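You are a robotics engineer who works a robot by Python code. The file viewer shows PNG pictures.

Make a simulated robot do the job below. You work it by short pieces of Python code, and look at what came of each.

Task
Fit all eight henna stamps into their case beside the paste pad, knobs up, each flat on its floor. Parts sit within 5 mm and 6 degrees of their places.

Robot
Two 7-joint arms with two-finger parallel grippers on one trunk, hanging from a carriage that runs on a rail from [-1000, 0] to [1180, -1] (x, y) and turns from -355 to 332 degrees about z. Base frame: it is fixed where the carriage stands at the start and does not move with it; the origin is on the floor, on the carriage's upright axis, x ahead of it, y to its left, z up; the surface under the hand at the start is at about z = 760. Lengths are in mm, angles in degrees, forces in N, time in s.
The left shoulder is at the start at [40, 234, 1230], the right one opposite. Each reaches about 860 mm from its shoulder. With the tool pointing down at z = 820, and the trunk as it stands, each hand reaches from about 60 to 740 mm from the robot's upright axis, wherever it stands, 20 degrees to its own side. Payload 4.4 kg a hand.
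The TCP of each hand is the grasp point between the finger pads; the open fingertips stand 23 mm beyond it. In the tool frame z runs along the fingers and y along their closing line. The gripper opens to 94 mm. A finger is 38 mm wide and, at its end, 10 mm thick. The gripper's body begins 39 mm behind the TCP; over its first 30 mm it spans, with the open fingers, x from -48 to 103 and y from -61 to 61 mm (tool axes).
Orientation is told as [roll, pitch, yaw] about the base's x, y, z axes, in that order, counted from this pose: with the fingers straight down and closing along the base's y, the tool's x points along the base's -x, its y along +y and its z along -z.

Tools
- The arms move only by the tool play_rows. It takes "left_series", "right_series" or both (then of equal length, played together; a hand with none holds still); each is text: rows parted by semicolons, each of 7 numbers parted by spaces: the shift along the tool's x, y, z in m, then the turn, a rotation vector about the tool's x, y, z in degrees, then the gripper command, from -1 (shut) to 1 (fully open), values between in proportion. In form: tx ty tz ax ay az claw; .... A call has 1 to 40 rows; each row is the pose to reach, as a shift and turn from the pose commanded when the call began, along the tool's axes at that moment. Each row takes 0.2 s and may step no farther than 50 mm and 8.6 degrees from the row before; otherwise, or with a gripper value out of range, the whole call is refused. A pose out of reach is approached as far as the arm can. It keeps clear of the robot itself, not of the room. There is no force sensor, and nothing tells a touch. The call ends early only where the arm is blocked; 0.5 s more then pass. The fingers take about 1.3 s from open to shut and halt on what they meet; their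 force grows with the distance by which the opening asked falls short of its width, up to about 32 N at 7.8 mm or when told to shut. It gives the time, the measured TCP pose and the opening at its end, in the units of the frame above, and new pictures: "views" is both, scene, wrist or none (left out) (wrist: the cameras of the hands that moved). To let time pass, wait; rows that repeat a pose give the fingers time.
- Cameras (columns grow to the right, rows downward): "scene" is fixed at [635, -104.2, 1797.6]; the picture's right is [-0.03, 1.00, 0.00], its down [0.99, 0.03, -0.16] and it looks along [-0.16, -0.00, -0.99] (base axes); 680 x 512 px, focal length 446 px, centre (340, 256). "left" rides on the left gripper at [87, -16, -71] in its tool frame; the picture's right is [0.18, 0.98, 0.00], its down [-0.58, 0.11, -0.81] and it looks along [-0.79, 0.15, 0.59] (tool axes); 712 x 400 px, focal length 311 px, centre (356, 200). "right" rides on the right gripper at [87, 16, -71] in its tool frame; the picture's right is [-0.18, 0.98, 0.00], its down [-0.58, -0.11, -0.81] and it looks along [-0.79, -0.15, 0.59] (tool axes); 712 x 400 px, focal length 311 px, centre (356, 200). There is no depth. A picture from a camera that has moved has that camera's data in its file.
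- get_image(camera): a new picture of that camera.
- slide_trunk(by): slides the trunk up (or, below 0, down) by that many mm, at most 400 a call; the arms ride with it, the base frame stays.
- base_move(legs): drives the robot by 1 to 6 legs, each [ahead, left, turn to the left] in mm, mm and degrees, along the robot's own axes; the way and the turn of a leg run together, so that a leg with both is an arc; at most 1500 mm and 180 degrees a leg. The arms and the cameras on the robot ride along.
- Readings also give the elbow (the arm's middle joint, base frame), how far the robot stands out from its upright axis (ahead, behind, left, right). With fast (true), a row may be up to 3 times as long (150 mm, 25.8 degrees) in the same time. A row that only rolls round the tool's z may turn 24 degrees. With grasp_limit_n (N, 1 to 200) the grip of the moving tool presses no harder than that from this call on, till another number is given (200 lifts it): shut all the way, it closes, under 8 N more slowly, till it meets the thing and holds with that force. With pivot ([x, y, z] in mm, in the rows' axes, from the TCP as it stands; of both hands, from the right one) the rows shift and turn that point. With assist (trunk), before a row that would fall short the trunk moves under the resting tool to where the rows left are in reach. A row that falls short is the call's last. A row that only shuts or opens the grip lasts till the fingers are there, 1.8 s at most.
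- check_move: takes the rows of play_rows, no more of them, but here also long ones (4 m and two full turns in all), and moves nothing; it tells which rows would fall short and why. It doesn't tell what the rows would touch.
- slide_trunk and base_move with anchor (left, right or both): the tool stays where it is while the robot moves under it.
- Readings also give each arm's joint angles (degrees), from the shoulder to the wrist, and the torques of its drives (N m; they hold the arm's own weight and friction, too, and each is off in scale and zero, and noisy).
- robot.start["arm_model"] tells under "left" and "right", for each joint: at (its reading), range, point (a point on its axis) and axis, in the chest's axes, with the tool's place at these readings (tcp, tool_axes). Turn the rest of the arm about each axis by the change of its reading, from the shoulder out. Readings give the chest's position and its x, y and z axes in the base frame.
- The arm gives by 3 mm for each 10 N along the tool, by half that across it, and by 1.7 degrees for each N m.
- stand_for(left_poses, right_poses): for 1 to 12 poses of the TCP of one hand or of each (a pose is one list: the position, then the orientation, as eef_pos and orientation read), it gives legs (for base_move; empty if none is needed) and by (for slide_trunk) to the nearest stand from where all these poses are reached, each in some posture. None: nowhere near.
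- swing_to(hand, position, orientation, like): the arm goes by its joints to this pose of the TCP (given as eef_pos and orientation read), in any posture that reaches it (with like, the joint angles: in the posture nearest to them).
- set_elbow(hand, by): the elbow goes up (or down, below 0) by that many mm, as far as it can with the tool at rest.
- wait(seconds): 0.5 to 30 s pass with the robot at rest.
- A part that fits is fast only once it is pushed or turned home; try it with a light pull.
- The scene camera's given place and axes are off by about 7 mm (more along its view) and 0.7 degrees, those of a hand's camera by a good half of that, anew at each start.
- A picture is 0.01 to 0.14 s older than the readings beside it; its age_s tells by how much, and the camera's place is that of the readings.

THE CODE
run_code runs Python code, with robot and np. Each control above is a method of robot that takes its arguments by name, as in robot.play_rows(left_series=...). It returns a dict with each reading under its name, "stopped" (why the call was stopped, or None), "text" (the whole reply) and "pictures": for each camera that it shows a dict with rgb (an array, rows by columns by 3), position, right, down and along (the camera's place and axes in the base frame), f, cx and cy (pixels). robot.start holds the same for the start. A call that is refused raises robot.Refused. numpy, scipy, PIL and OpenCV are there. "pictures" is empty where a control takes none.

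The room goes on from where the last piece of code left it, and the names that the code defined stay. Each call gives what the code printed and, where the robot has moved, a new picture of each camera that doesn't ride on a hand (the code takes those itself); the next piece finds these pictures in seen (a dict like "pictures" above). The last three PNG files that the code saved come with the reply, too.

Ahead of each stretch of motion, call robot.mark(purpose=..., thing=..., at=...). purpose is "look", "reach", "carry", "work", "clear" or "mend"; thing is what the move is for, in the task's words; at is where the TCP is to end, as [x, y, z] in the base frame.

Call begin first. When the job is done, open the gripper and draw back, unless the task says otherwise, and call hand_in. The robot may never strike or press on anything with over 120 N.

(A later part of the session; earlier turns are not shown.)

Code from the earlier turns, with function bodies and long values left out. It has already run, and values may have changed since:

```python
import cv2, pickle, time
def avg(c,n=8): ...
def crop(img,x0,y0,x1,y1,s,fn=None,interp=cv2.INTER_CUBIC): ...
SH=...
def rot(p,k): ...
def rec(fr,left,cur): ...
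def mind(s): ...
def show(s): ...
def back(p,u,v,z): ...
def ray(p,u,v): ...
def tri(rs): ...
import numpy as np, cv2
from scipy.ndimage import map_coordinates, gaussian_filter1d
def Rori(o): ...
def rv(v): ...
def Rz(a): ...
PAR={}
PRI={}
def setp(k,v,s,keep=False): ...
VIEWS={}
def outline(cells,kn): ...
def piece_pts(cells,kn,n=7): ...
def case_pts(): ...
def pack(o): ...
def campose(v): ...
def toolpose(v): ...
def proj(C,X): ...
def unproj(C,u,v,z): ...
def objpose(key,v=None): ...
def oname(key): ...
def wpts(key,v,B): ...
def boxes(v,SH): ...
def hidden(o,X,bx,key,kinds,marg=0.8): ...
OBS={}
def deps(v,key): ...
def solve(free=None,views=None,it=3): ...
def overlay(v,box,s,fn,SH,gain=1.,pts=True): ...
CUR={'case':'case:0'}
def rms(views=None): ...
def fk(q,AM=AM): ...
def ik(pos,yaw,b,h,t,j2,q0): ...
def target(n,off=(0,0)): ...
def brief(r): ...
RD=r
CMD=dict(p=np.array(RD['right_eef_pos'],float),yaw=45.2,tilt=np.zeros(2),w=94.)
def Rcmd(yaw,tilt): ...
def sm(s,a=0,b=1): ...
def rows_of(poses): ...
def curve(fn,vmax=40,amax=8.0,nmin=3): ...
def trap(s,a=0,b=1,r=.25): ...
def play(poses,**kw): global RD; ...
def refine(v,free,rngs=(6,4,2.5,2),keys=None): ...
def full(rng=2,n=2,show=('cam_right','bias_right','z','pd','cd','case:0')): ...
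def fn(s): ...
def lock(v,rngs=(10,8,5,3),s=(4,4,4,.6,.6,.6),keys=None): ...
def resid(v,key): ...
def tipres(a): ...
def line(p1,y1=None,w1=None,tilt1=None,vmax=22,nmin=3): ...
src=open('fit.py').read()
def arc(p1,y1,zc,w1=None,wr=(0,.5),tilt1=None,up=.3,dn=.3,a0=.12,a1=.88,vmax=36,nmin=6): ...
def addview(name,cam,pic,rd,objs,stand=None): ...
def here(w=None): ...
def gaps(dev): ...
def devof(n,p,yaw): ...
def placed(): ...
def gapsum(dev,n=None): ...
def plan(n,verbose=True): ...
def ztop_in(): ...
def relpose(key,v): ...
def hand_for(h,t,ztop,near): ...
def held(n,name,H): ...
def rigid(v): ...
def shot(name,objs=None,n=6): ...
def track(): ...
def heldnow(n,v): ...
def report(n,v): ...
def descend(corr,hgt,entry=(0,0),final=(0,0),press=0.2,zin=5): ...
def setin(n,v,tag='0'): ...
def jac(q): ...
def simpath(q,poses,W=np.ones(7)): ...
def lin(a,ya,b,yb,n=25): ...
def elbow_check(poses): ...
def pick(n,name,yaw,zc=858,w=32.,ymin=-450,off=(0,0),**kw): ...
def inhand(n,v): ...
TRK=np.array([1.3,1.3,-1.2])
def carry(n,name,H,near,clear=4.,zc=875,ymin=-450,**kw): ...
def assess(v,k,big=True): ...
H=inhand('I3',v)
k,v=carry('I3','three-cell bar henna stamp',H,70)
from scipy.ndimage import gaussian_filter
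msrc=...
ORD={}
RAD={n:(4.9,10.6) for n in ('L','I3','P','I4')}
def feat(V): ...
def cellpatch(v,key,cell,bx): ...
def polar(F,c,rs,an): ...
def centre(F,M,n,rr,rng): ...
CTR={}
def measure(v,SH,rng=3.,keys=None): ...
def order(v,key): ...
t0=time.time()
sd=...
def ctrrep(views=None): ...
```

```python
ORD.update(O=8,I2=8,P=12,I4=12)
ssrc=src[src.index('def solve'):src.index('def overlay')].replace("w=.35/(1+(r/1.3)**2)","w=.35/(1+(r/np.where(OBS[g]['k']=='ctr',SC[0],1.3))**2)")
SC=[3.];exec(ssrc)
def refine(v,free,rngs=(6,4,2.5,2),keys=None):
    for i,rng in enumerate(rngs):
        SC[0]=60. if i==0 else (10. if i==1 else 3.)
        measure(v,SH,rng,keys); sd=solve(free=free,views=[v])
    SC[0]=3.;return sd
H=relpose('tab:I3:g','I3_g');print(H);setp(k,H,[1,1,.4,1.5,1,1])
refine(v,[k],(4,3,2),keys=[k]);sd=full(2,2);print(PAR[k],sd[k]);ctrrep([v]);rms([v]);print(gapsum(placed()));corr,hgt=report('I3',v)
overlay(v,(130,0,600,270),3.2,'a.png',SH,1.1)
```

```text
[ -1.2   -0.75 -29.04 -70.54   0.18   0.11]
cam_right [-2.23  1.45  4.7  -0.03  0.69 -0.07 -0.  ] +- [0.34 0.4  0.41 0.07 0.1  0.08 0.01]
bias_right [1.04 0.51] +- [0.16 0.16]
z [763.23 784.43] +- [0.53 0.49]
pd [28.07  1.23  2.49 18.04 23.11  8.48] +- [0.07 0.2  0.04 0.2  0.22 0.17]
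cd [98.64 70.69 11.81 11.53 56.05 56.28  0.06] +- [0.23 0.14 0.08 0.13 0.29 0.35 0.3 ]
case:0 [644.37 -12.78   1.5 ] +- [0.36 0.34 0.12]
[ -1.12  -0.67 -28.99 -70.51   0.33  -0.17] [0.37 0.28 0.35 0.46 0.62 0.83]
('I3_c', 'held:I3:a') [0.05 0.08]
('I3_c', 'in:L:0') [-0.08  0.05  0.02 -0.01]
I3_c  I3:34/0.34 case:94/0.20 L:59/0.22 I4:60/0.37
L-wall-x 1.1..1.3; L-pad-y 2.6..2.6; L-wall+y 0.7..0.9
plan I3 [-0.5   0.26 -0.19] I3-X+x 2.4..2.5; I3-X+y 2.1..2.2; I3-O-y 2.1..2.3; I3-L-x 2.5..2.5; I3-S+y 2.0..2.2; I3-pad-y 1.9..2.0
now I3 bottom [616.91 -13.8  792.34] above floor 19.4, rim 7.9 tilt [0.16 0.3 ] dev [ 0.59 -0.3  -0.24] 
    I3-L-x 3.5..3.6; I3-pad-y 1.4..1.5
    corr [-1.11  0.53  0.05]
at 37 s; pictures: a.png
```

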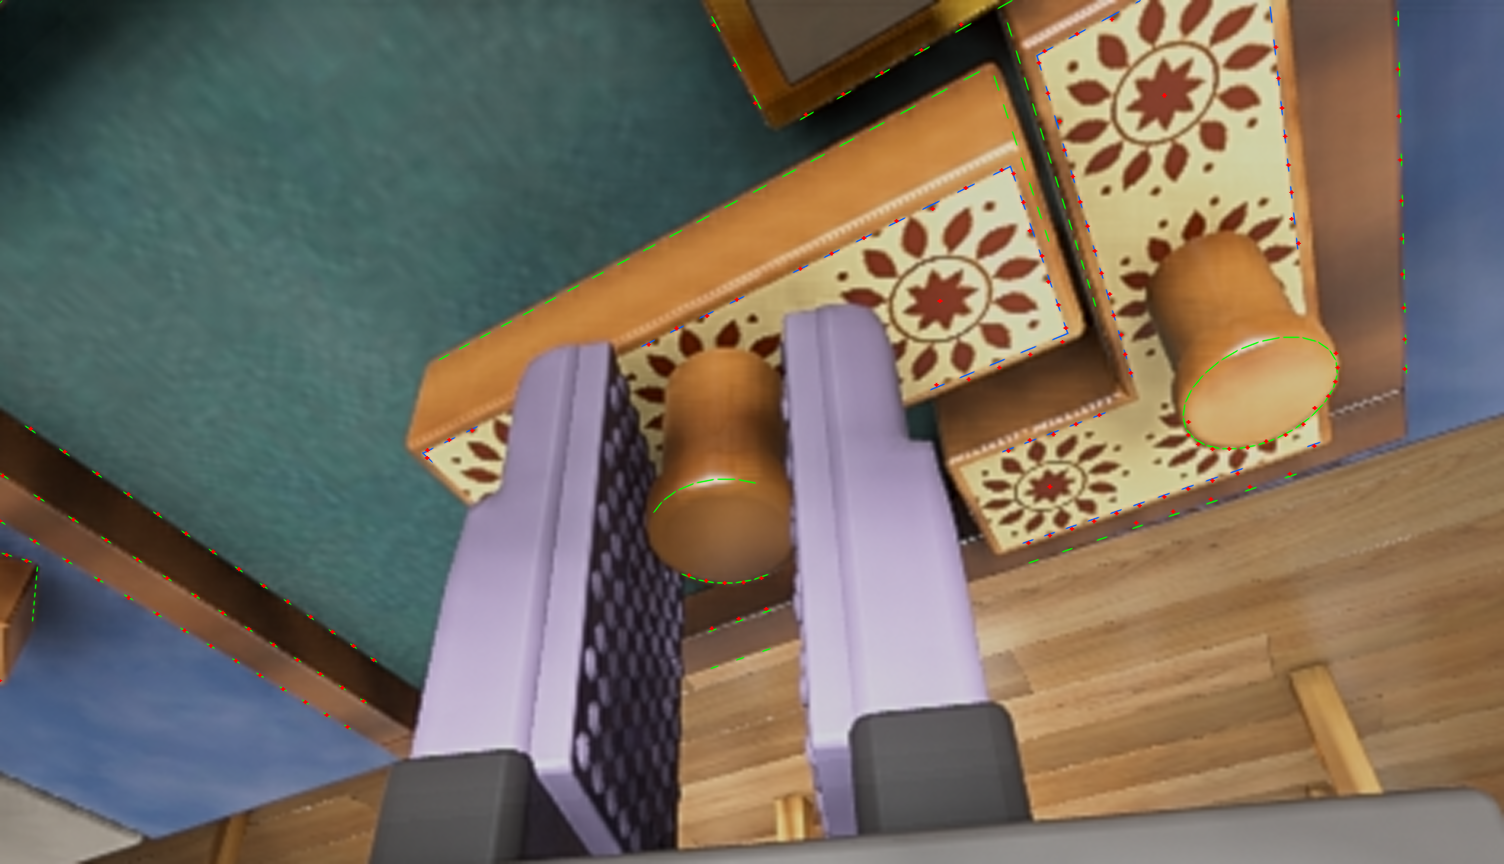

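```python
_gaps=gaps
def gaps(dev):
    g=PAR['pd'][1];PAR['pd'][1]=.85
    try: return _gaps(dev)
    finally: PAR['pd'][1]=g
def seat(n,corr,hgt,**kw):
    k=CUR[n];play(descend(corr,hgt,**kw))
    k2=held(n,'b',PAR[k]);setp(k2,PAR[k],[1,1,1,2,2,2]);v=n+'_e';shot(v)
    refine(v,[k2],(4,3,2),keys=[k2]);print('held before/after',PAR[k],PAR[k2])
    lock(v,(4,3,2),(1,1,1,.15,.15,.15),keys=[x for x in CUR.values() if x!=k2]);solve(it=2)
    p,R=toolpose(v);print('fit-cmd',p-CMD['p']);rms([v]);report(n,v)
    overlay(v,(130,0,600,270),3.2,'a.png',SH,1.1);return v
corr,hgt=report('I3',v)
v=seat('I3',corr,hgt)
```

```text
plan I3 [-0.45  0.19 -0.19] I3-X+x 1.7..1.8; I3-X+y 1.5..1.6; I3-O-y 1.5..1.7; I3-L-x 1.7..1.8; I3-S+y 1.5..1.6; I3-pad-y 1.5..1.5
now I3 bottom [616.91 -13.8  792.34] above floor 19.4, rim 7.9 tilt [0.16 0.3 ] dev [ 0.59 -0.3  -0.24] 
    I3-L-x 2.8..2.8; I3-pad-y 1.0..1.1
    corr [-1.05  0.46  0.05]
None t 38.6 pos [616.5, -11.6, 820.7] ori [-0.1, 0.2, 71.8] w 16.8 elbow [541.2, -286.6, 1144.0] q [10.8, 52.3, -49.3, 93.7, 45.8, -64.9, 8.0] chest [102.3, 0.5, 1381.4] base [103.3, 0.0, 45.1]
   rows 6 meas-cmd [ 1.49  0.78 -0.54] 0.11
held before/after [ -1.12  -0.67 -28.99 -70.51   0.33  -0.17] [ -1.17  -0.67 -28.9  -70.43   0.4   -0.18]
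lock I3_e [-0.69  0.58 -0.11  0.07 -0.01 -0.04]
fit-cmd [ 0.58  1.14 -1.27]
I3_e  I3:34/0.35 case:92/0.20 L:63/0.23 I4:45/0.28
plan I3 [-0.53  0.14 -0.12] I3-X+x 1.8..1.8; I3-X+y 1.5..1.6; I3-O-y 1.5..1.7; I3-L-x 1.8..1.8; I3-S+y 1.5..1.7; I3-pad-y 1.6..1.6
now I3 bottom [615.61 -12.5  772.89] above floor 0.1, rim -11.5 tilt [0.12 0.41] dev [-0.89  1.08 -0.13] 
    I3-L-x 1.4..1.4; I3-pad-y 2.5..2.6
    corr [ 0.39 -0.94  0.02]
at 39 s; pictures: scene, a.png
```

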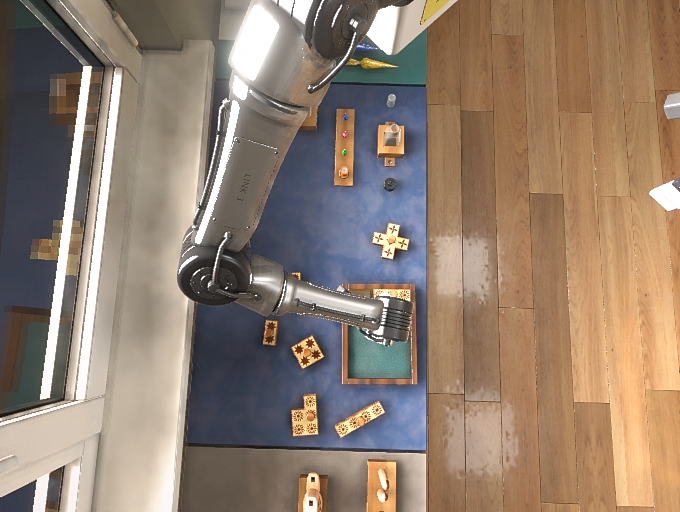

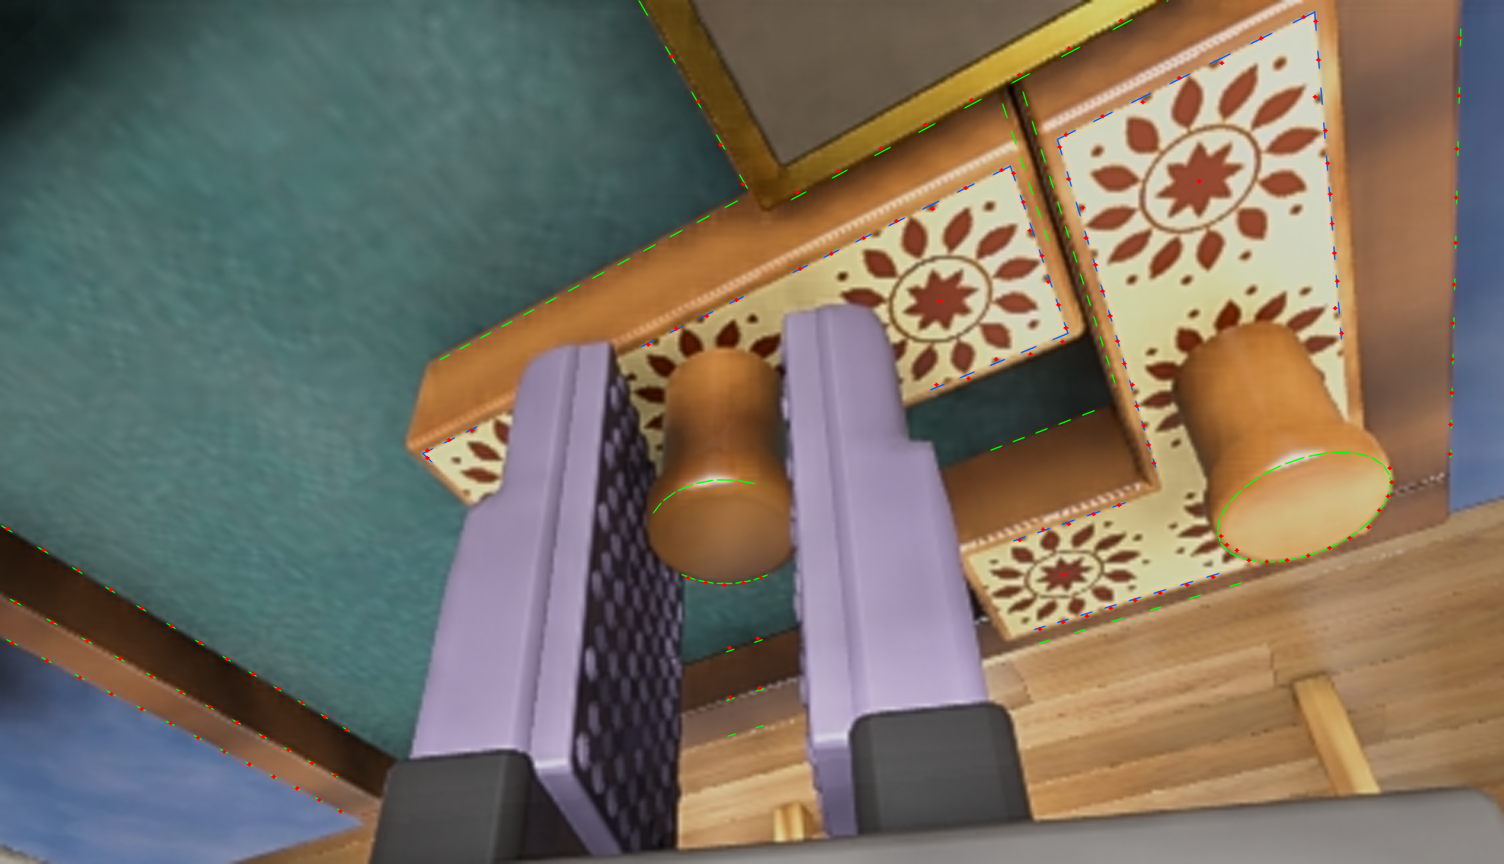

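```python
def release(n,name,v,shift=None,w=28.):
    ps=[];p=CMD['p'].copy();y=CMD['yaw']
    key=setin(n,v)
    if shift is not None:
        p=p+shift[:3];y+=shift[3] if len(shift)>3 else 0
        ps=[(p,y,CMD['tilt'].copy(),0.)]*2; PAR[key][:2]+=shift[:2]; PRI[key]=(PAR[key].copy(),PRI[key][1])
    else: robot.mark(purpose='clear',thing=name,at=[float(x) for x in p])
    play(ps+[(p,y,CMD['tilt'].copy(),w)])
    vr=n+'_r';shot(vr);refine(vr,[key],(5,3),keys=[key]);lock(vr,(4,3,2),(1,1,1,.15,.15,.15),keys=[x for x in CUR.values() if x!=key]);refine(vr,[key],(4,3,2),keys=[key]);solve(it=2)
    rms([vr]);print('dev',placed()[n],gapsum(placed(),n))
release('I3','three-cell bar henna stamp',v,np.array([.2,-.7,.3]))
print(PAR[CUR['S']])
v=pick('S','S-shaped henna stamp',10)
print(order(v,CUR['S']))
overlay(v,(130,0,600,270),3.2,'a.png',SH,1.1)
```

```text
None t 39.7 pos [616.0, -13.6, 821.1] ori [-0.1, 0.1, 71.8] w 27.9 elbow [542.8, -291.2, 1143.4] q [10.6, 52.4, -49.2, 93.8, 45.8, -64.8, 8.0] chest [102.3, 0.5, 1381.4] base [103.3, 0.0, 45.1]
   rows 3 meas-cmd [ 0.79 -0.52 -0.44] 0.11
lock I3_r [-0.2   0.48 -0.3   0.12  0.11  0.02]
I3_r  I3:39/0.39 case:92/0.19 L:53/0.29 I4:45/0.35
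dev [-0.78 -0.31 -0.34] I3-L-x 1.6..1.7; I3-pad-y 1.2..1.4
[ 553.91 -192.97    1.34]
elbow y min -408, z min 1145, end [ -23.   67.  -35.  103.   41.  -45.   72.  505. -403. 1219.]
None t 44.9 pos [553.4, -191.8, 810.3] ori [0.1, 0.0, 10.1] w 17.1 elbow [506.6, -402.5, 1220.8] q [-22.4, 67.0, -36.3, 103.1, 40.8, -45.0, 73.0] chest [101.6, 0.3, 1379.7] base [103.3, 0.0, 45.1]
   rows 18 meas-cmd [-0.51  1.17 -0.7 ] 0.1
[(12, 1.0)]
at 45 s; pictures: scene, a.png
```

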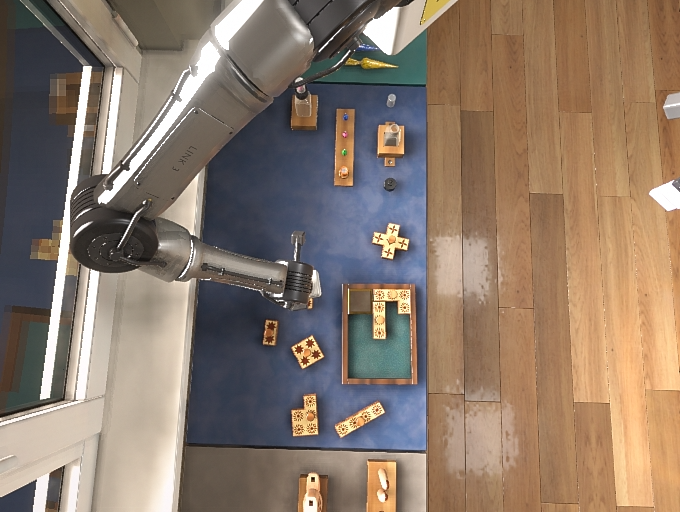

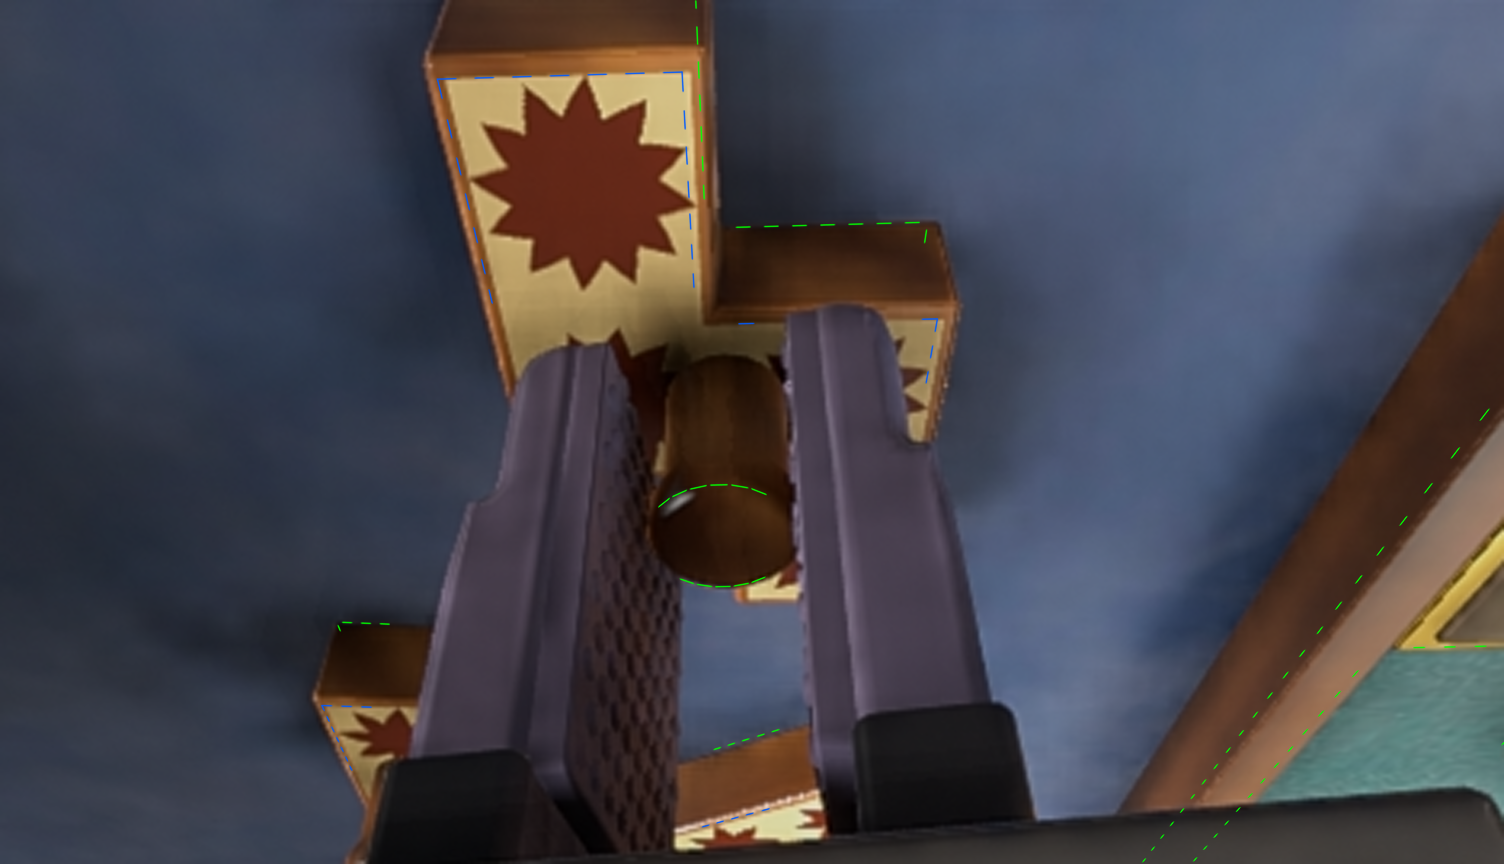

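```python
ORD['S']=12;TRK=np.array([1.,.7,-1.4])
H=inhand('S',v);ctrrep([v])
k,v=carry('S','S-shaped henna stamp',H,10)
assess(v,k);ctrrep([v]);corr,hgt=report('S',v)
overlay(v,(130,0,600,270),3.2,'a.png',SH,1.1)
```

```text
shift [-0.12 -0.19 -0.02] held [ -0.21  -0.58 -28.74  -8.76  -0.02  -0.09]
S_g  S:41/0.18 case:35/0.23 I3:32/0.55 I2:10/0.15 O:10/0.63
('S_g', 'tab:S:g') [-0.01 -0.01]
plan S [-0.61 -0.11 -0.24] L-S+x 1.7..1.8; L-S-y 2.7..2.7; I3-S+y 1.8..1.8; S-X+x 1.6..2.0; S-wall+y 1.4..1.7; S-X-y 1.6..1.7
elbow y min -406, z min 1112, end [   9.   46.  -39.   95.   42.  -75.   67.  524. -267. 1112.]
None t 47.8 pos [614.6, 28.5, 842.0] ori [0.1, 0.0, 10.1] w 17.0 elbow [523.8, -269.1, 1111.7] q [9.1, 45.4, -39.1, 95.3, 42.0, -75.2, 66.7] chest [101.6, 0.2, 1379.7] base [103.3, 0.0, 45.1]
   rows 12 meas-cmd [ 0.41  0.32 -1.61] 0.2
held [ -0.16  -0.62 -28.86  -8.85  -0.22   0.01] prior [ -0.21  -0.58 -28.74  -8.76  -0.02  -0.09]
lock S_c [ 0.16  0.28  0.29 -0.04  0.05 -0.02]
pd [28.03  1.4   2.48 18.26 23.08  8.45] +- [0.05 0.17 0.03 0.14 0.17 0.13]
cd [98.71 70.67 11.77 11.61 55.95 55.98  0.03] +- [0.18 0.12 0.07 0.09 0.19 0.23 0.23]
z [762.98 784.49] +- [0.42 0.39]
case:0 [644.69 -13.03   1.36] +- [0.28 0.26 0.1 ]
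S_c  S:34/0.11 case:102/0.42 I3:26/0.40 L:19/0.23 O:66/0.39 P:66/0.35
held [ -0.14  -0.57 -28.83  -8.87  -0.22   0.02] [0.29 0.26 0.36 0.36 0.64 0.77]
fit-cmd [ 0.92  1.32 -0.91]
placed L-wall-x 0.6..0.8; L-pad-y 2.6..2.7; L-wall+y 0.3..0.4; I3-L-x 1.7..1.7; I3-pad-y 1.5..1.6
('S_c', 'held:S:a') [-0.   -0.03]
('S_c', 'in:I3:0') [-0.01 -0.02]
('S_c', 'in:L:0') [ 0.03 -0.01]
plan S [-0.6  -0.04 -0.27] L-S+x 1.7..1.9; L-S-y 2.6..2.7; I3-S+y 1.7..1.8; S-X+x 1.7..2.0; S-wall+y 1.4..1.7; S-X-y 1.6..1.7
now S bottom [614.99  28.84 795.6 ] above floor 22.7, rim 11.1 tilt [-0.23  0.08] dev [-0.67  0.51 -0.15] 
    L-S+x 1.7..1.7; L-S-y 2.2..2.2; I3-S+y 2.3..2.3; S-wall+y 0.9..1.0
    corr [ 0.08 -0.55 -0.12]
at 48 s; pictures: scene, a.png
```

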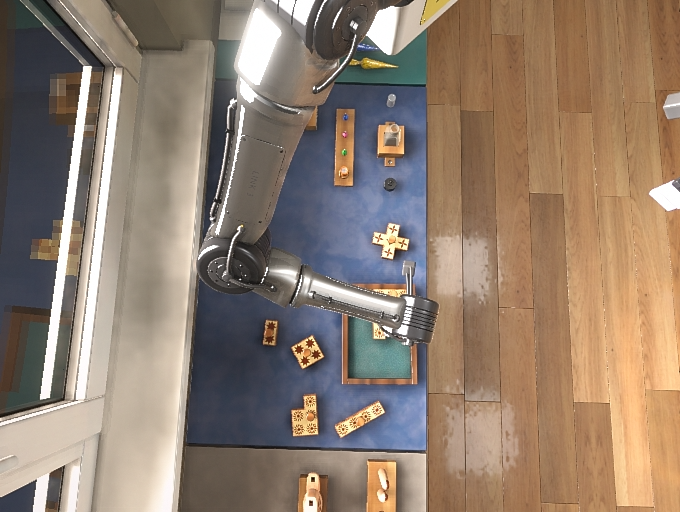

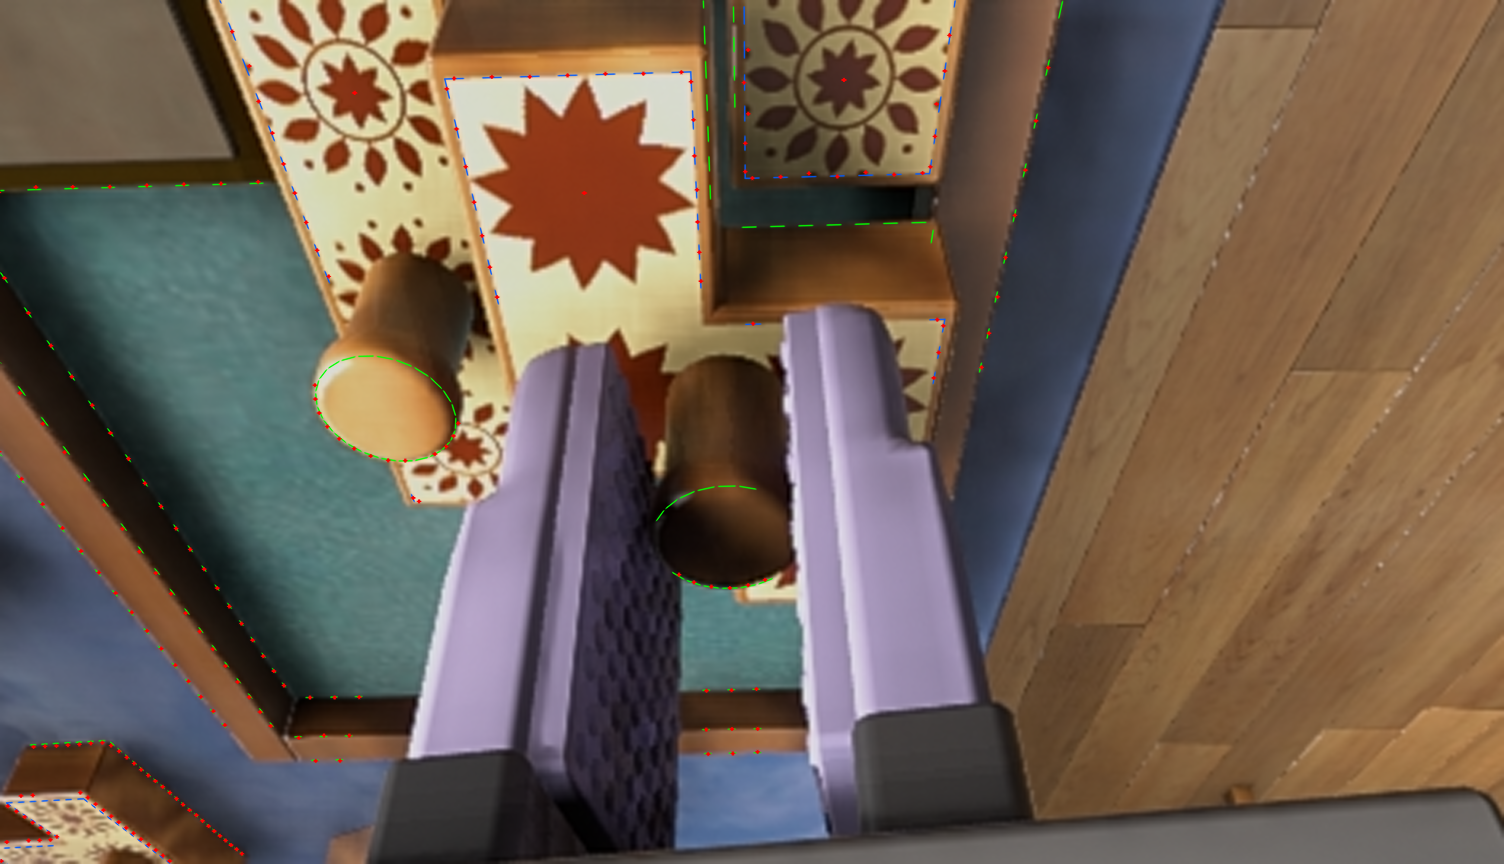

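```python
print(order(v,CUR['I3']))
v=seat('S',corr,hgt,press=-.2)
```

```text
[(12, 0.92)]
None t 49.3 pos [614.1, 28.1, 820.5] ori [0.1, 0.0, 10.1] w 17.0 elbow [518.9, -259.3, 1104.4] q [9.0, 43.6, -39.8, 91.2, 40.9, -72.6, 65.2] chest [101.6, 0.3, 1379.7] base [103.3, 0.0, 45.1]
   rows 6 meas-cmd [-0.17  0.47 -0.58] 0.32
held before/after [ -0.14  -0.57 -28.83  -8.87  -0.22   0.02] [ -0.11  -0.58 -28.96  -8.87  -0.18   0.24]
lock S_e [ 0.47  0.29 -0.52 -0.04  0.07 -0.05]
fit-cmd [ 0.9   1.21 -0.9 ]
S_e  S:27/0.06 case:100/0.35 I3:39/0.23 L:32/0.18 O:52/0.45 P:27/0.49
plan S [-0.59 -0.03 -0.26] L-S+x 1.7..1.9; L-S-y 2.6..2.7; I3-S+y 1.7..1.8; S-X+x 1.7..1.9; S-wall+y 1.4..1.7; S-X-y 1.6..1.7
now S bottom [615.03  28.25 773.04] above floor 0.0, rim -11.6 tilt [-0.19  0.31] dev [-0.55 -0.06 -0.13] 
    L-S+x 1.8..1.8; L-S-y 2.7..2.7; I3-S+y 1.7..1.7; S-wall+y 1.5..1.6
    corr [-0.04  0.03 -0.13]
at 49 s; pictures: scene, a.png
```

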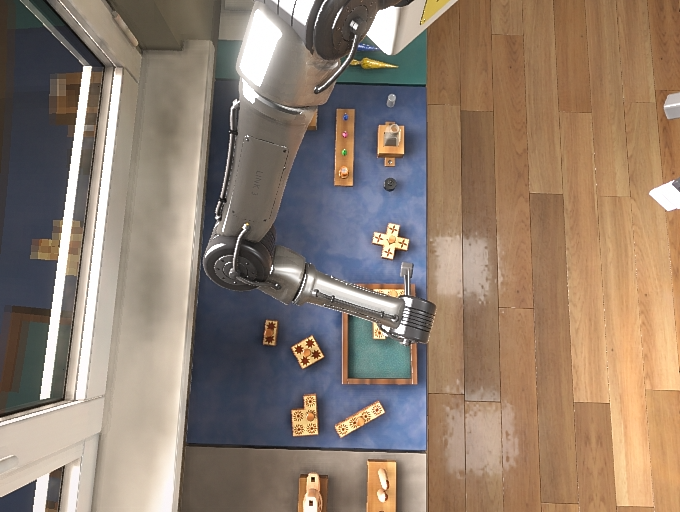

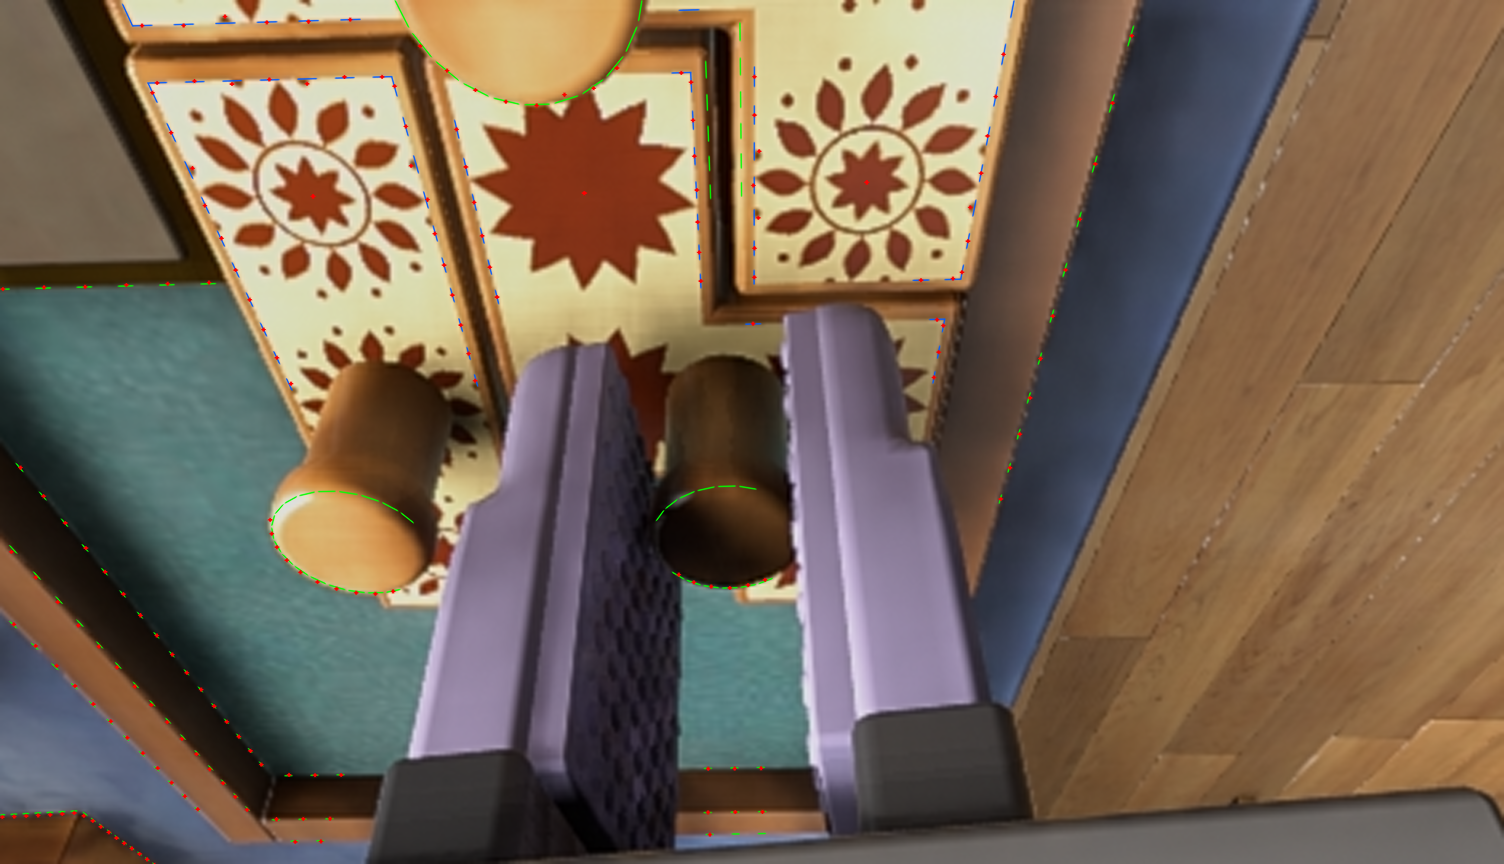

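```python
release('S','S-shaped henna stamp',v,w=27.)
v=pick('O','square henna stamp',35)
assert 15<RD['right_grip_width']<19
print(order(v,CUR['O']))
H=inhand('O',v);ctrrep([v])
overlay(v,(130,0,600,270),3.2,'b.png',SH,1.1)
TRK=np.array([.9,1.,-1.1])
k,v=carry('O','square henna stamp',H,5)
assess(v,k);ctrrep([v]);corr,hgt=report('O',v)
overlay(v,(130,0,600,270),3.2,'a.png',SH,1.1)
```

```text
None t 50.1 pos [614.0, 28.2, 820.4] ori [0.1, 0.0, 10.1] w 27.3 elbow [518.9, -259.3, 1104.4] q [9.0, 43.6, -39.8, 91.2, 40.9, -72.6, 65.2] chest [101.6, 0.3, 1379.7] base [103.3, 0.0, 45.1]
   rows 1 meas-cmd [-0.27  0.57 -0.68] 0.32
lock S_r [ 0.35  0.17 -0.44 -0.01  0.06 -0.01]
S_r  S:33/0.18 case:98/0.44 I3:34/0.32 L:32/0.21 O:52/0.44 P:28/0.48
dev [-0.55  0.04  0.03] L-S+x 1.7..1.9; L-S-y 2.7..2.8; I3-S+y 1.7..1.9; S-wall+y 1.4..1.5
elbow y min -372, z min 1107, end [  -3.   63.  -38.   82.   61.  -50.   22.  537. -356. 1195.]
None t 55.0 pos [690.9, -170.5, 810.9] ori [-0.1, 0.1, 35.1] w 17.1 elbow [541.5, -356.1, 1195.0] q [-2.8, 63.5, -38.6, 82.4, 61.4, -49.6, 22.1] chest [102.3, -0.6, 1380.8] base [103.3, 0.0, 45.1]
   rows 14 meas-cmd [ 0.35  1.05 -0.1 ] 0.1
[(8, 0.67), (8, 0.52)]
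shift [-0.02 -0.42  0.06] held [ -1.15  -0.5  -28.93  -4.39   0.05  -0.03]
O_g  O:47/0.20 case:58/0.30 I3:10/0.30
('O_g', 'tab:O:g') [-0.17 -0.09]
plan O [ 0.01  0.05 -0.  ] I3-O-y 1.5..1.6; O-P+x 1.5..1.6; O-pad-x 1.6..1.6; O-wall-y 1.5..1.5
elbow y min -375, z min 1155, end [   1.   56.  -36.   97.   47.  -66.   68.  527. -327. 1155.]
None t 57.8 pos [634.3, -55.7, 842.2] ori [-0.2, 0.1, 6.1] w 17.1 elbow [528.4, -326.7, 1154.4] q [0.6, 55.3, -35.7, 97.1, 47.3, -66.8, 67.1] chest [102.3, -0.6, 1380.8] base [103.3, 0.0, 45.1]
   rows 12 meas-cmd [ 2.59 -0.03 -1.19] 0.33
held [ -1.04  -0.5  -29.04  -4.4   -0.02  -0.17] prior [ -1.15  -0.5  -28.93  -4.39   0.05  -0.03]
lock O_c [-0.98  0.47  0.17  0.01  0.03  0.  ]
pd [28.02  1.33  2.48 18.14 23.05  8.51] +- [0.05 0.14 0.02 0.12 0.14 0.1 ]
cd [98.69 70.67 11.68 11.67 56.   55.9  -0.08] +- [0.15 0.1  0.06 0.08 0.18 0.22 0.22]
z [763.24 784.79] +- [0.37 0.33]
case:0 [644.57 -13.02   1.37] +- [0.23 0.22 0.09]
O_c  O:34/0.13 case:90/0.41 I3:30/0.45 S:45/0.27 I2:30/0.38 P:20/0.44 I4:7/0.49
held [ -1.08  -0.49 -29.01  -4.4   -0.01  -0.16] [0.28 0.22 0.35 0.47 0.75 0.8 ]
fit-cmd [ 1.5   0.67 -1.24]
placed L-wall-x 0.7..0.8; L-pad-y 2.7..2.7; L-S+x 1.8..1.8; L-wall+y 0.4..0.5; L-S-y 2.7..2.7; I3-L-x 1.6..1.7; I3-S+y 1.7..1.8; I3-pad-y 1.6..1.7; S-wall+y 1.5..1.5
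('O_c', 'held:O:a') [-0.12 -0.1 ]
('O_c', 'in:I3:0') [-0.03 -0.  ]
('O_c', 'in:S:0') [-0.18  0.19  0.08 -0.03]
('O_c', 'tab:I2:0') [-0.17  0.26]
plan O [ 0.04  0.04 -0.01] I3-O-y 1.4..1.6; O-P+x 1.5..1.6; O-pad-x 1.5..1.6; O-wall-y 1.5..1.5
now O bottom [632.15 -55.78 795.01] above floor 21.9, rim 10.2 tilt [-0.2  -0.04] dev [ 0.58 -0.42  0.37] 
    I3-O-y 1.7..2.2; O-pad-x 1.9..2.3; O-wall-y 0.9..1.2
    corr [-0.55  0.45 -0.39]
at 58 s; pictures: scene, b.png, a.png
```

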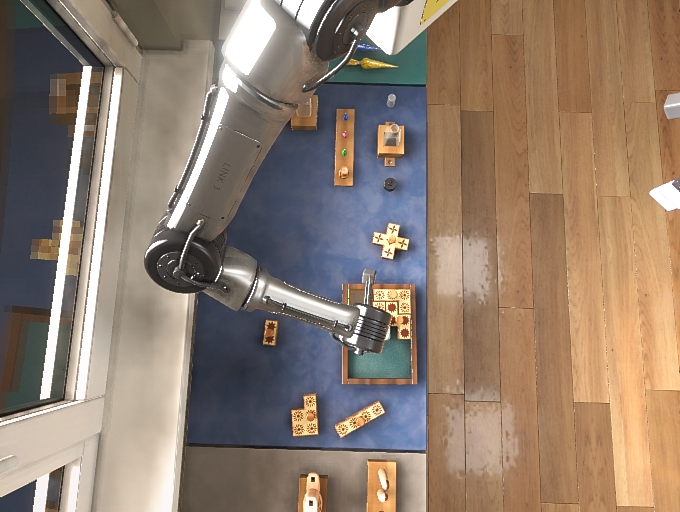

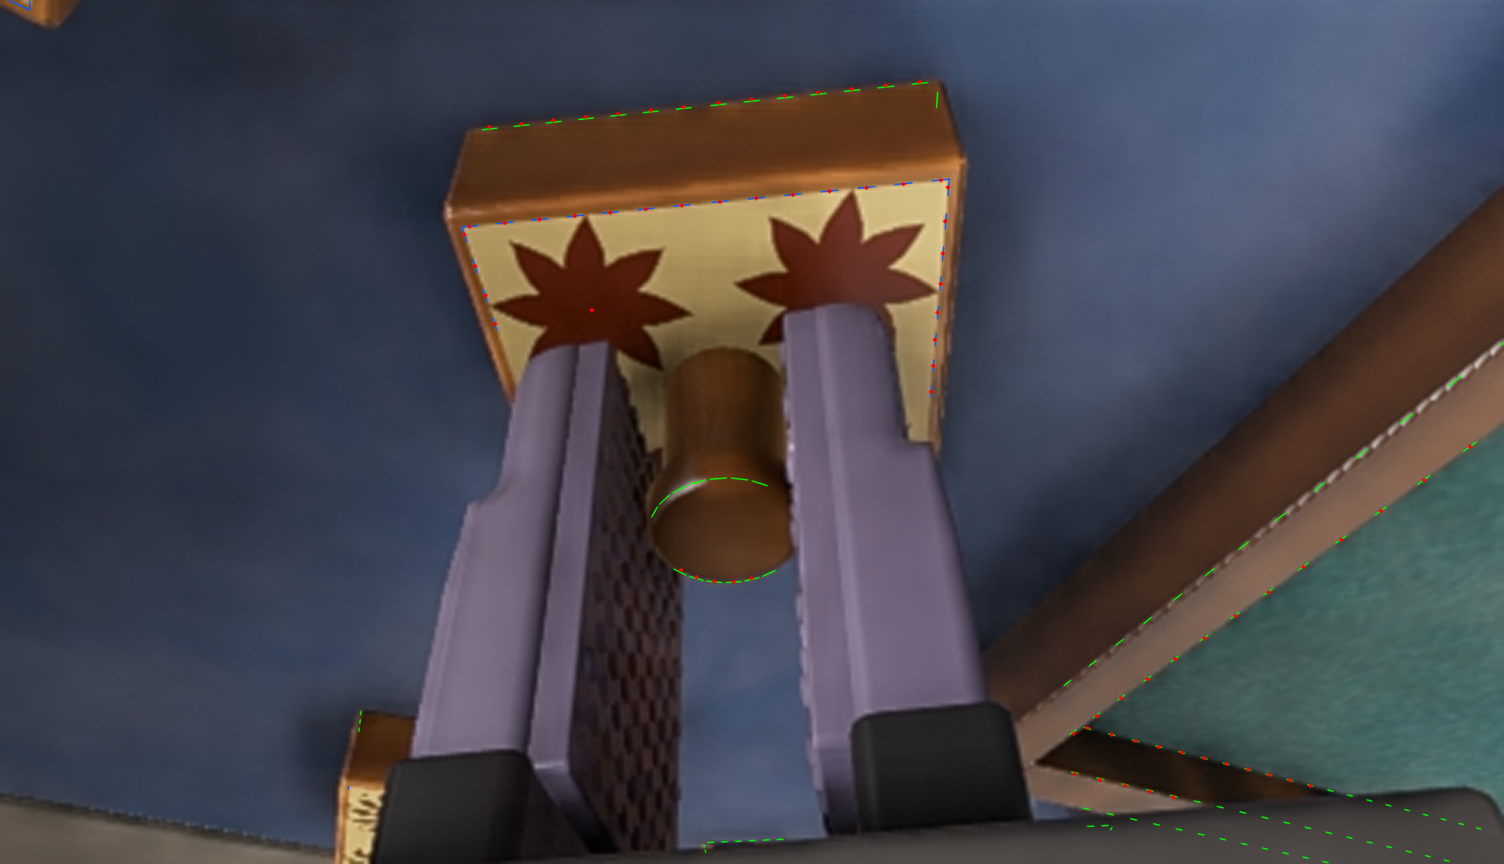

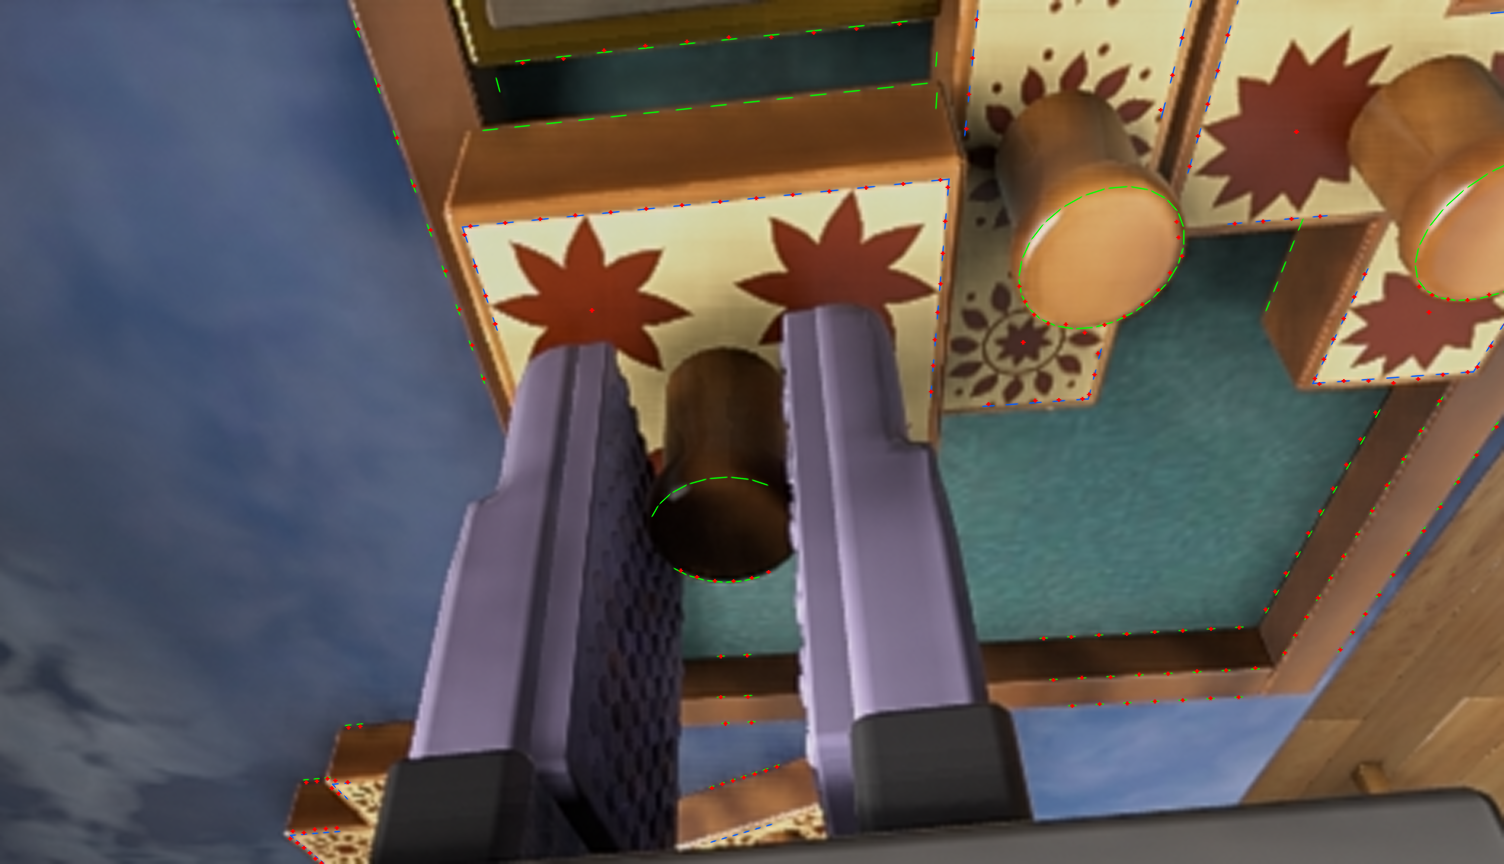

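```python
v=seat('O',corr,hgt,press=-.1)
```

```text
None t 59.2 pos [630.8, -56.0, 821.6] ori [-0.3, 0.2, 5.6] w 17.1 elbow [521.4, -319.5, 1138.2] q [1.0, 52.9, -36.5, 93.3, 46.1, -65.1, 66.0] chest [102.3, -0.6, 1380.8] base [103.3, 0.0, 45.1]
   rows 6 meas-cmd [-0.36 -0.77 -0.  ] 0.22
held before/after [ -1.08  -0.49 -29.01  -4.4   -0.01  -0.16] [ -1.01  -0.53 -28.98  -4.41   0.03  -0.46]
lock O_e [ 0.94  0.67 -0.53  0.09  0.02  0.07]
fit-cmd [ 0.79  0.86 -0.93]
O_e  O:36/0.07 case:69/0.33 I3:35/0.28 L:7/0.11 S:54/0.21 I2:18/0.46 P:7/1.23
plan O [ 0.03  0.05 -0.02] I3-O-y 1.4..1.6; O-P+x 1.5..1.6; O-pad-x 1.5..1.6; O-wall-y 1.5..1.5
now O bottom [631.03 -55.09 773.53] above floor 0.4, rim -11.3 tilt [-0.1  -0.29] dev [-0.47  0.33 -0.1 ] 
    I3-O-y 1.2..1.3; O-pad-x 1.0..1.1; O-wall-y 1.7..1.8
    corr [ 0.51 -0.27  0.09]
at 59 s; pictures: scene, a.png
```

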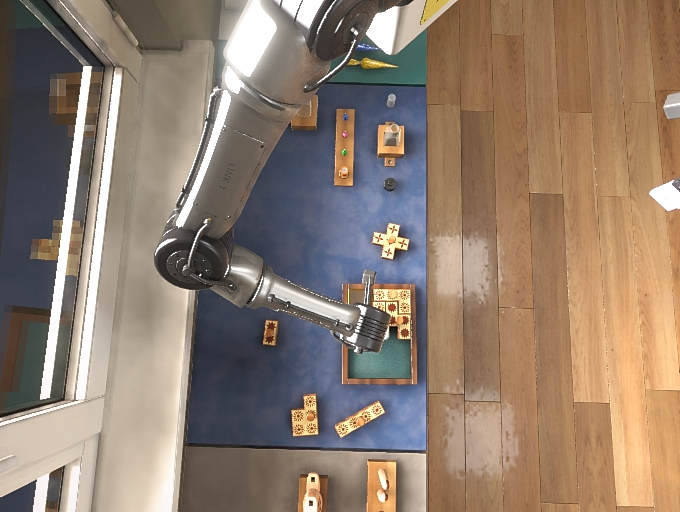

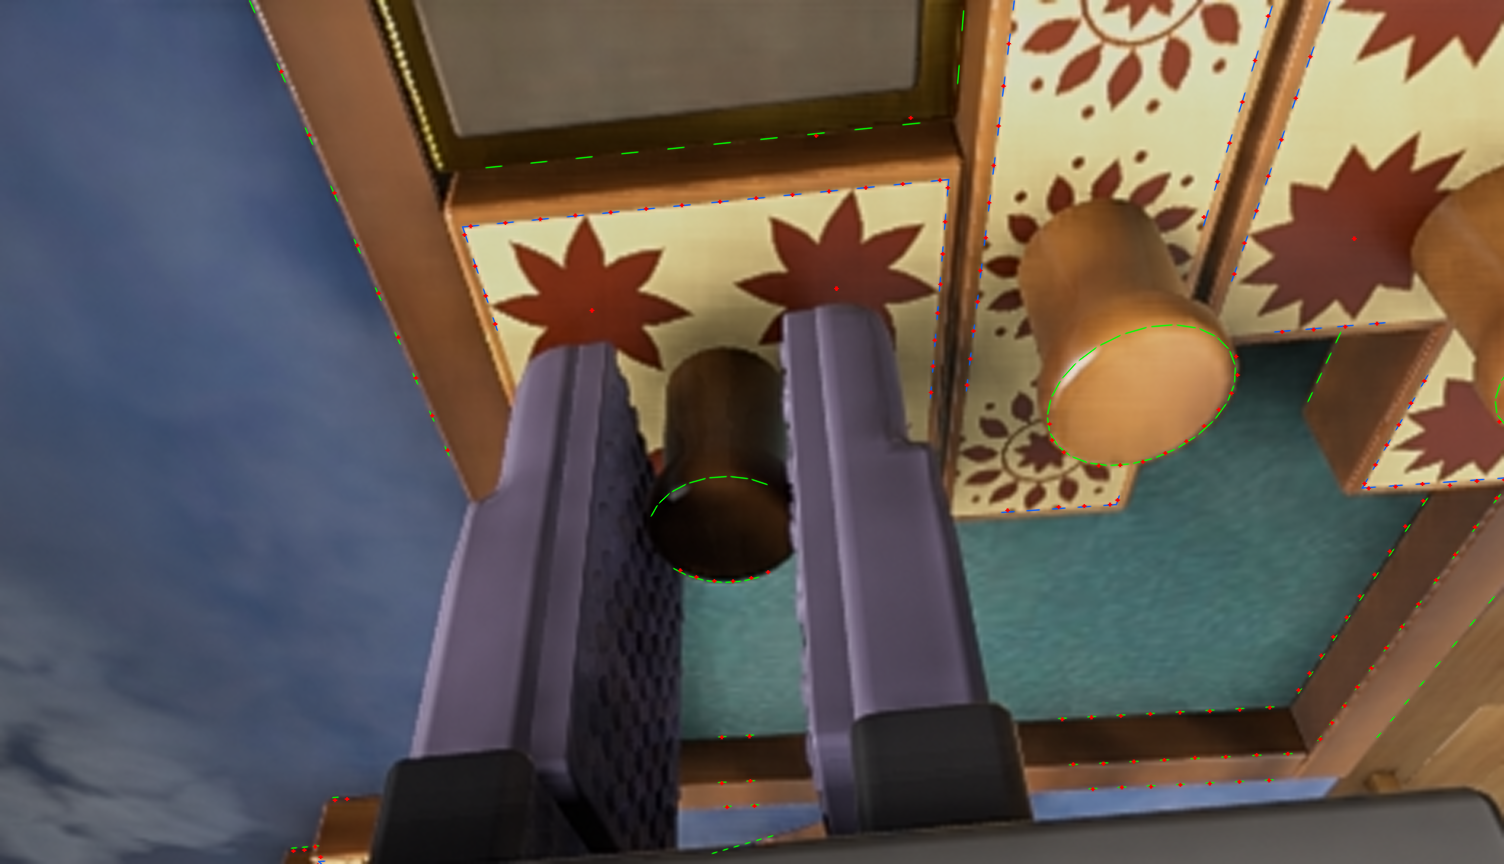

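```python
release('O','square henna stamp',v,w=27.)
v=pick('X','cross-shaped henna stamp',0)
assert 15<RD['right_grip_width']<19
H=inhand('X',v);ctrrep([v])
overlay(v,(130,0,600,270),3.2,'b.png',SH,1.1)
k,v=carry('X','cross-shaped henna stamp',H,10,zc=880,up=.27,dn=.26,a0=.12,a1=.8,nmin=14)
assess(v,k);ctrrep([v]);corr,hgt=report('X',v)
overlay(v,(130,0,600,270),3.2,'a.png',SH,1.1)
```

```text
None t 59.9 pos [630.7, -55.9, 821.6] ori [-0.3, 0.1, 5.6] w 27.3 elbow [521.4, -319.5, 1138.2] q [1.0, 52.9, -36.5, 93.3, 46.1, -65.1, 66.1] chest [102.3, -0.6, 1380.8] base [103.3, 0.0, 45.1]
   rows 1 meas-cmd [-0.46 -0.67 -0.  ] 0.22
lock O_r [ 0.3   0.23 -0.3   0.17  0.11 -0.07]
O_r  O:39/0.15 case:72/0.31 I3:31/0.37 L:7/0.14 S:56/0.17 I2:19/0.52
dev [-0.63  0.39 -0.1 ] I3-O-y 1.1..1.2; O-pad-x 0.9..1.0; O-wall-y 1.8..1.9
elbow y min -333, z min 1075, end [  -6.   39.  -45.  110.   22.  -77.   94.  442. -300. 1075.]
None t 64.4 pos [433.6, 10.6, 811.4] ori [-0.2, 0.0, -0.2] w 17.1 elbow [446.8, -297.1, 1075.9] q [-6.0, 39.2, -45.5, 109.8, 22.1, -76.9, 94.4] chest [102.3, -0.6, 1380.8] base [103.3, 0.0, 45.1]
   rows 14 meas-cmd [ 0.18 -0.21  0.4 ] -0.2
shift [0.1  0.37 0.16] held [ -0.66  -0.43 -29.17 -10.86   0.2   -0.04]
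X_g  X:69/0.13
('X_g', 'tab:X:g') [-0.01 -0.05]
plan X [-0.55 -0.06 -0.02] I3-X+x 2.0..2.0; I3-X+y 1.8..1.9; S-X+x 1.8..1.8; S-X-y 1.7..1.8; X-wall+y 1.5..1.5; P-X+y 1.5..1.5; P-X-x 1.8..1.8; I2-X-x 1.9..1.9; I2-X-y 1.6..1.7; I4-X-x 1.9..1.9
elbow y min -310, z min 1079, end [  13.   47.  -39.   87.   47.  -72.   57.  542. -261. 1125.]
None t 67.7 pos [670.9, 15.0, 843.5] ori [-0.1, 0.1, 12.0] w 17.1 elbow [543.9, -258.6, 1126.2] q [13.1, 47.2, -38.6, 87.2, 47.2, -72.8, 57.1] chest [102.6, 0.4, 1380.0] base [103.3, 0.0, 45.1]
   rows 14 meas-cmd [-0.08 -0.04 -0.28] -0.16
held [ -0.72  -0.42 -29.15 -10.83   0.2    0.03] prior [ -0.66  -0.43 -29.17 -10.86   0.2   -0.04]
lock X_c [-0.21 -0.08 -0.23 -0.07 -0.01  0.02]
pd [28.01  1.37  2.47 18.18 22.99  8.55] +- [0.04 0.14 0.02 0.11 0.12 0.08]
cd [98.69 70.64 11.68 11.7  56.   55.88 -0.08] +- [0.14 0.1  0.06 0.07 0.18 0.21 0.22]
z [763.29 784.87] +- [0.32 0.29]
case:0 [644.52 -13.11   1.32] +- [0.22 0.21 0.08]
X_c  X:56/0.12 case:69/0.44 I3:14/0.16 S:19/0.16 O:29/0.16 P:94/0.29 I4:13/0.12
held [ -0.73  -0.43 -29.16 -10.83   0.2    0.02] [0.25 0.2  0.28 0.17 0.24 0.49]
fit-cmd [ 0.68  0.42 -0.15]
placed L-wall-x 0.7..0.8; L-pad-y 2.7..2.7; L-S+x 1.8..1.8; L-wall+y 0.4..0.4; L-S-y 2.7..2.7; I3-O-y 1.0..1.2; I3-L-x 1.6..1.7; I3-S+y 1.7..1.9; I3-pad-y 1.6..1.7; S-wall+y 1.4..1.5; O-pad-x 1.0..1.0; O-wall-y 1.9..1.9
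('X_c', 'held:X:a') [ 0.01 -0.05]
('X_c', 'in:I3:0') [ 0.02 -0.02]
('X_c', 'in:S:0') [0. 0.]
('X_c', 'in:O:0') [-0.01  0.03]
plan X [-0.54 -0.06 -0.02] I3-X+x 2.0..2.1; I3-X+y 1.8..1.9; S-X+x 1.8..1.8; S-X-y 1.7..1.8; X-wall+y 1.5..1.5; P-X+y 1.5..1.6; P-X-x 1.8..1.8; I2-X-x 1.9..1.9; I2-X-y 1.6..1.7; I4-X-x 1.9..1.9
now X bottom [670.94  14.79 796.29] above floor 23.1, rim 11.4 tilt [0.01 0.15] dev [-0.95 -0.72 -0.09] 
    I3-X+x 1.5..1.6; I3-X+y 1.2..1.3; S-X+x 1.4..1.4; S-X-y 2.4..2.4; X-wall+y 2.2..2.2
    corr [0.39 0.67 0.07]
at 68 s; pictures: scene, b.png, a.png
```

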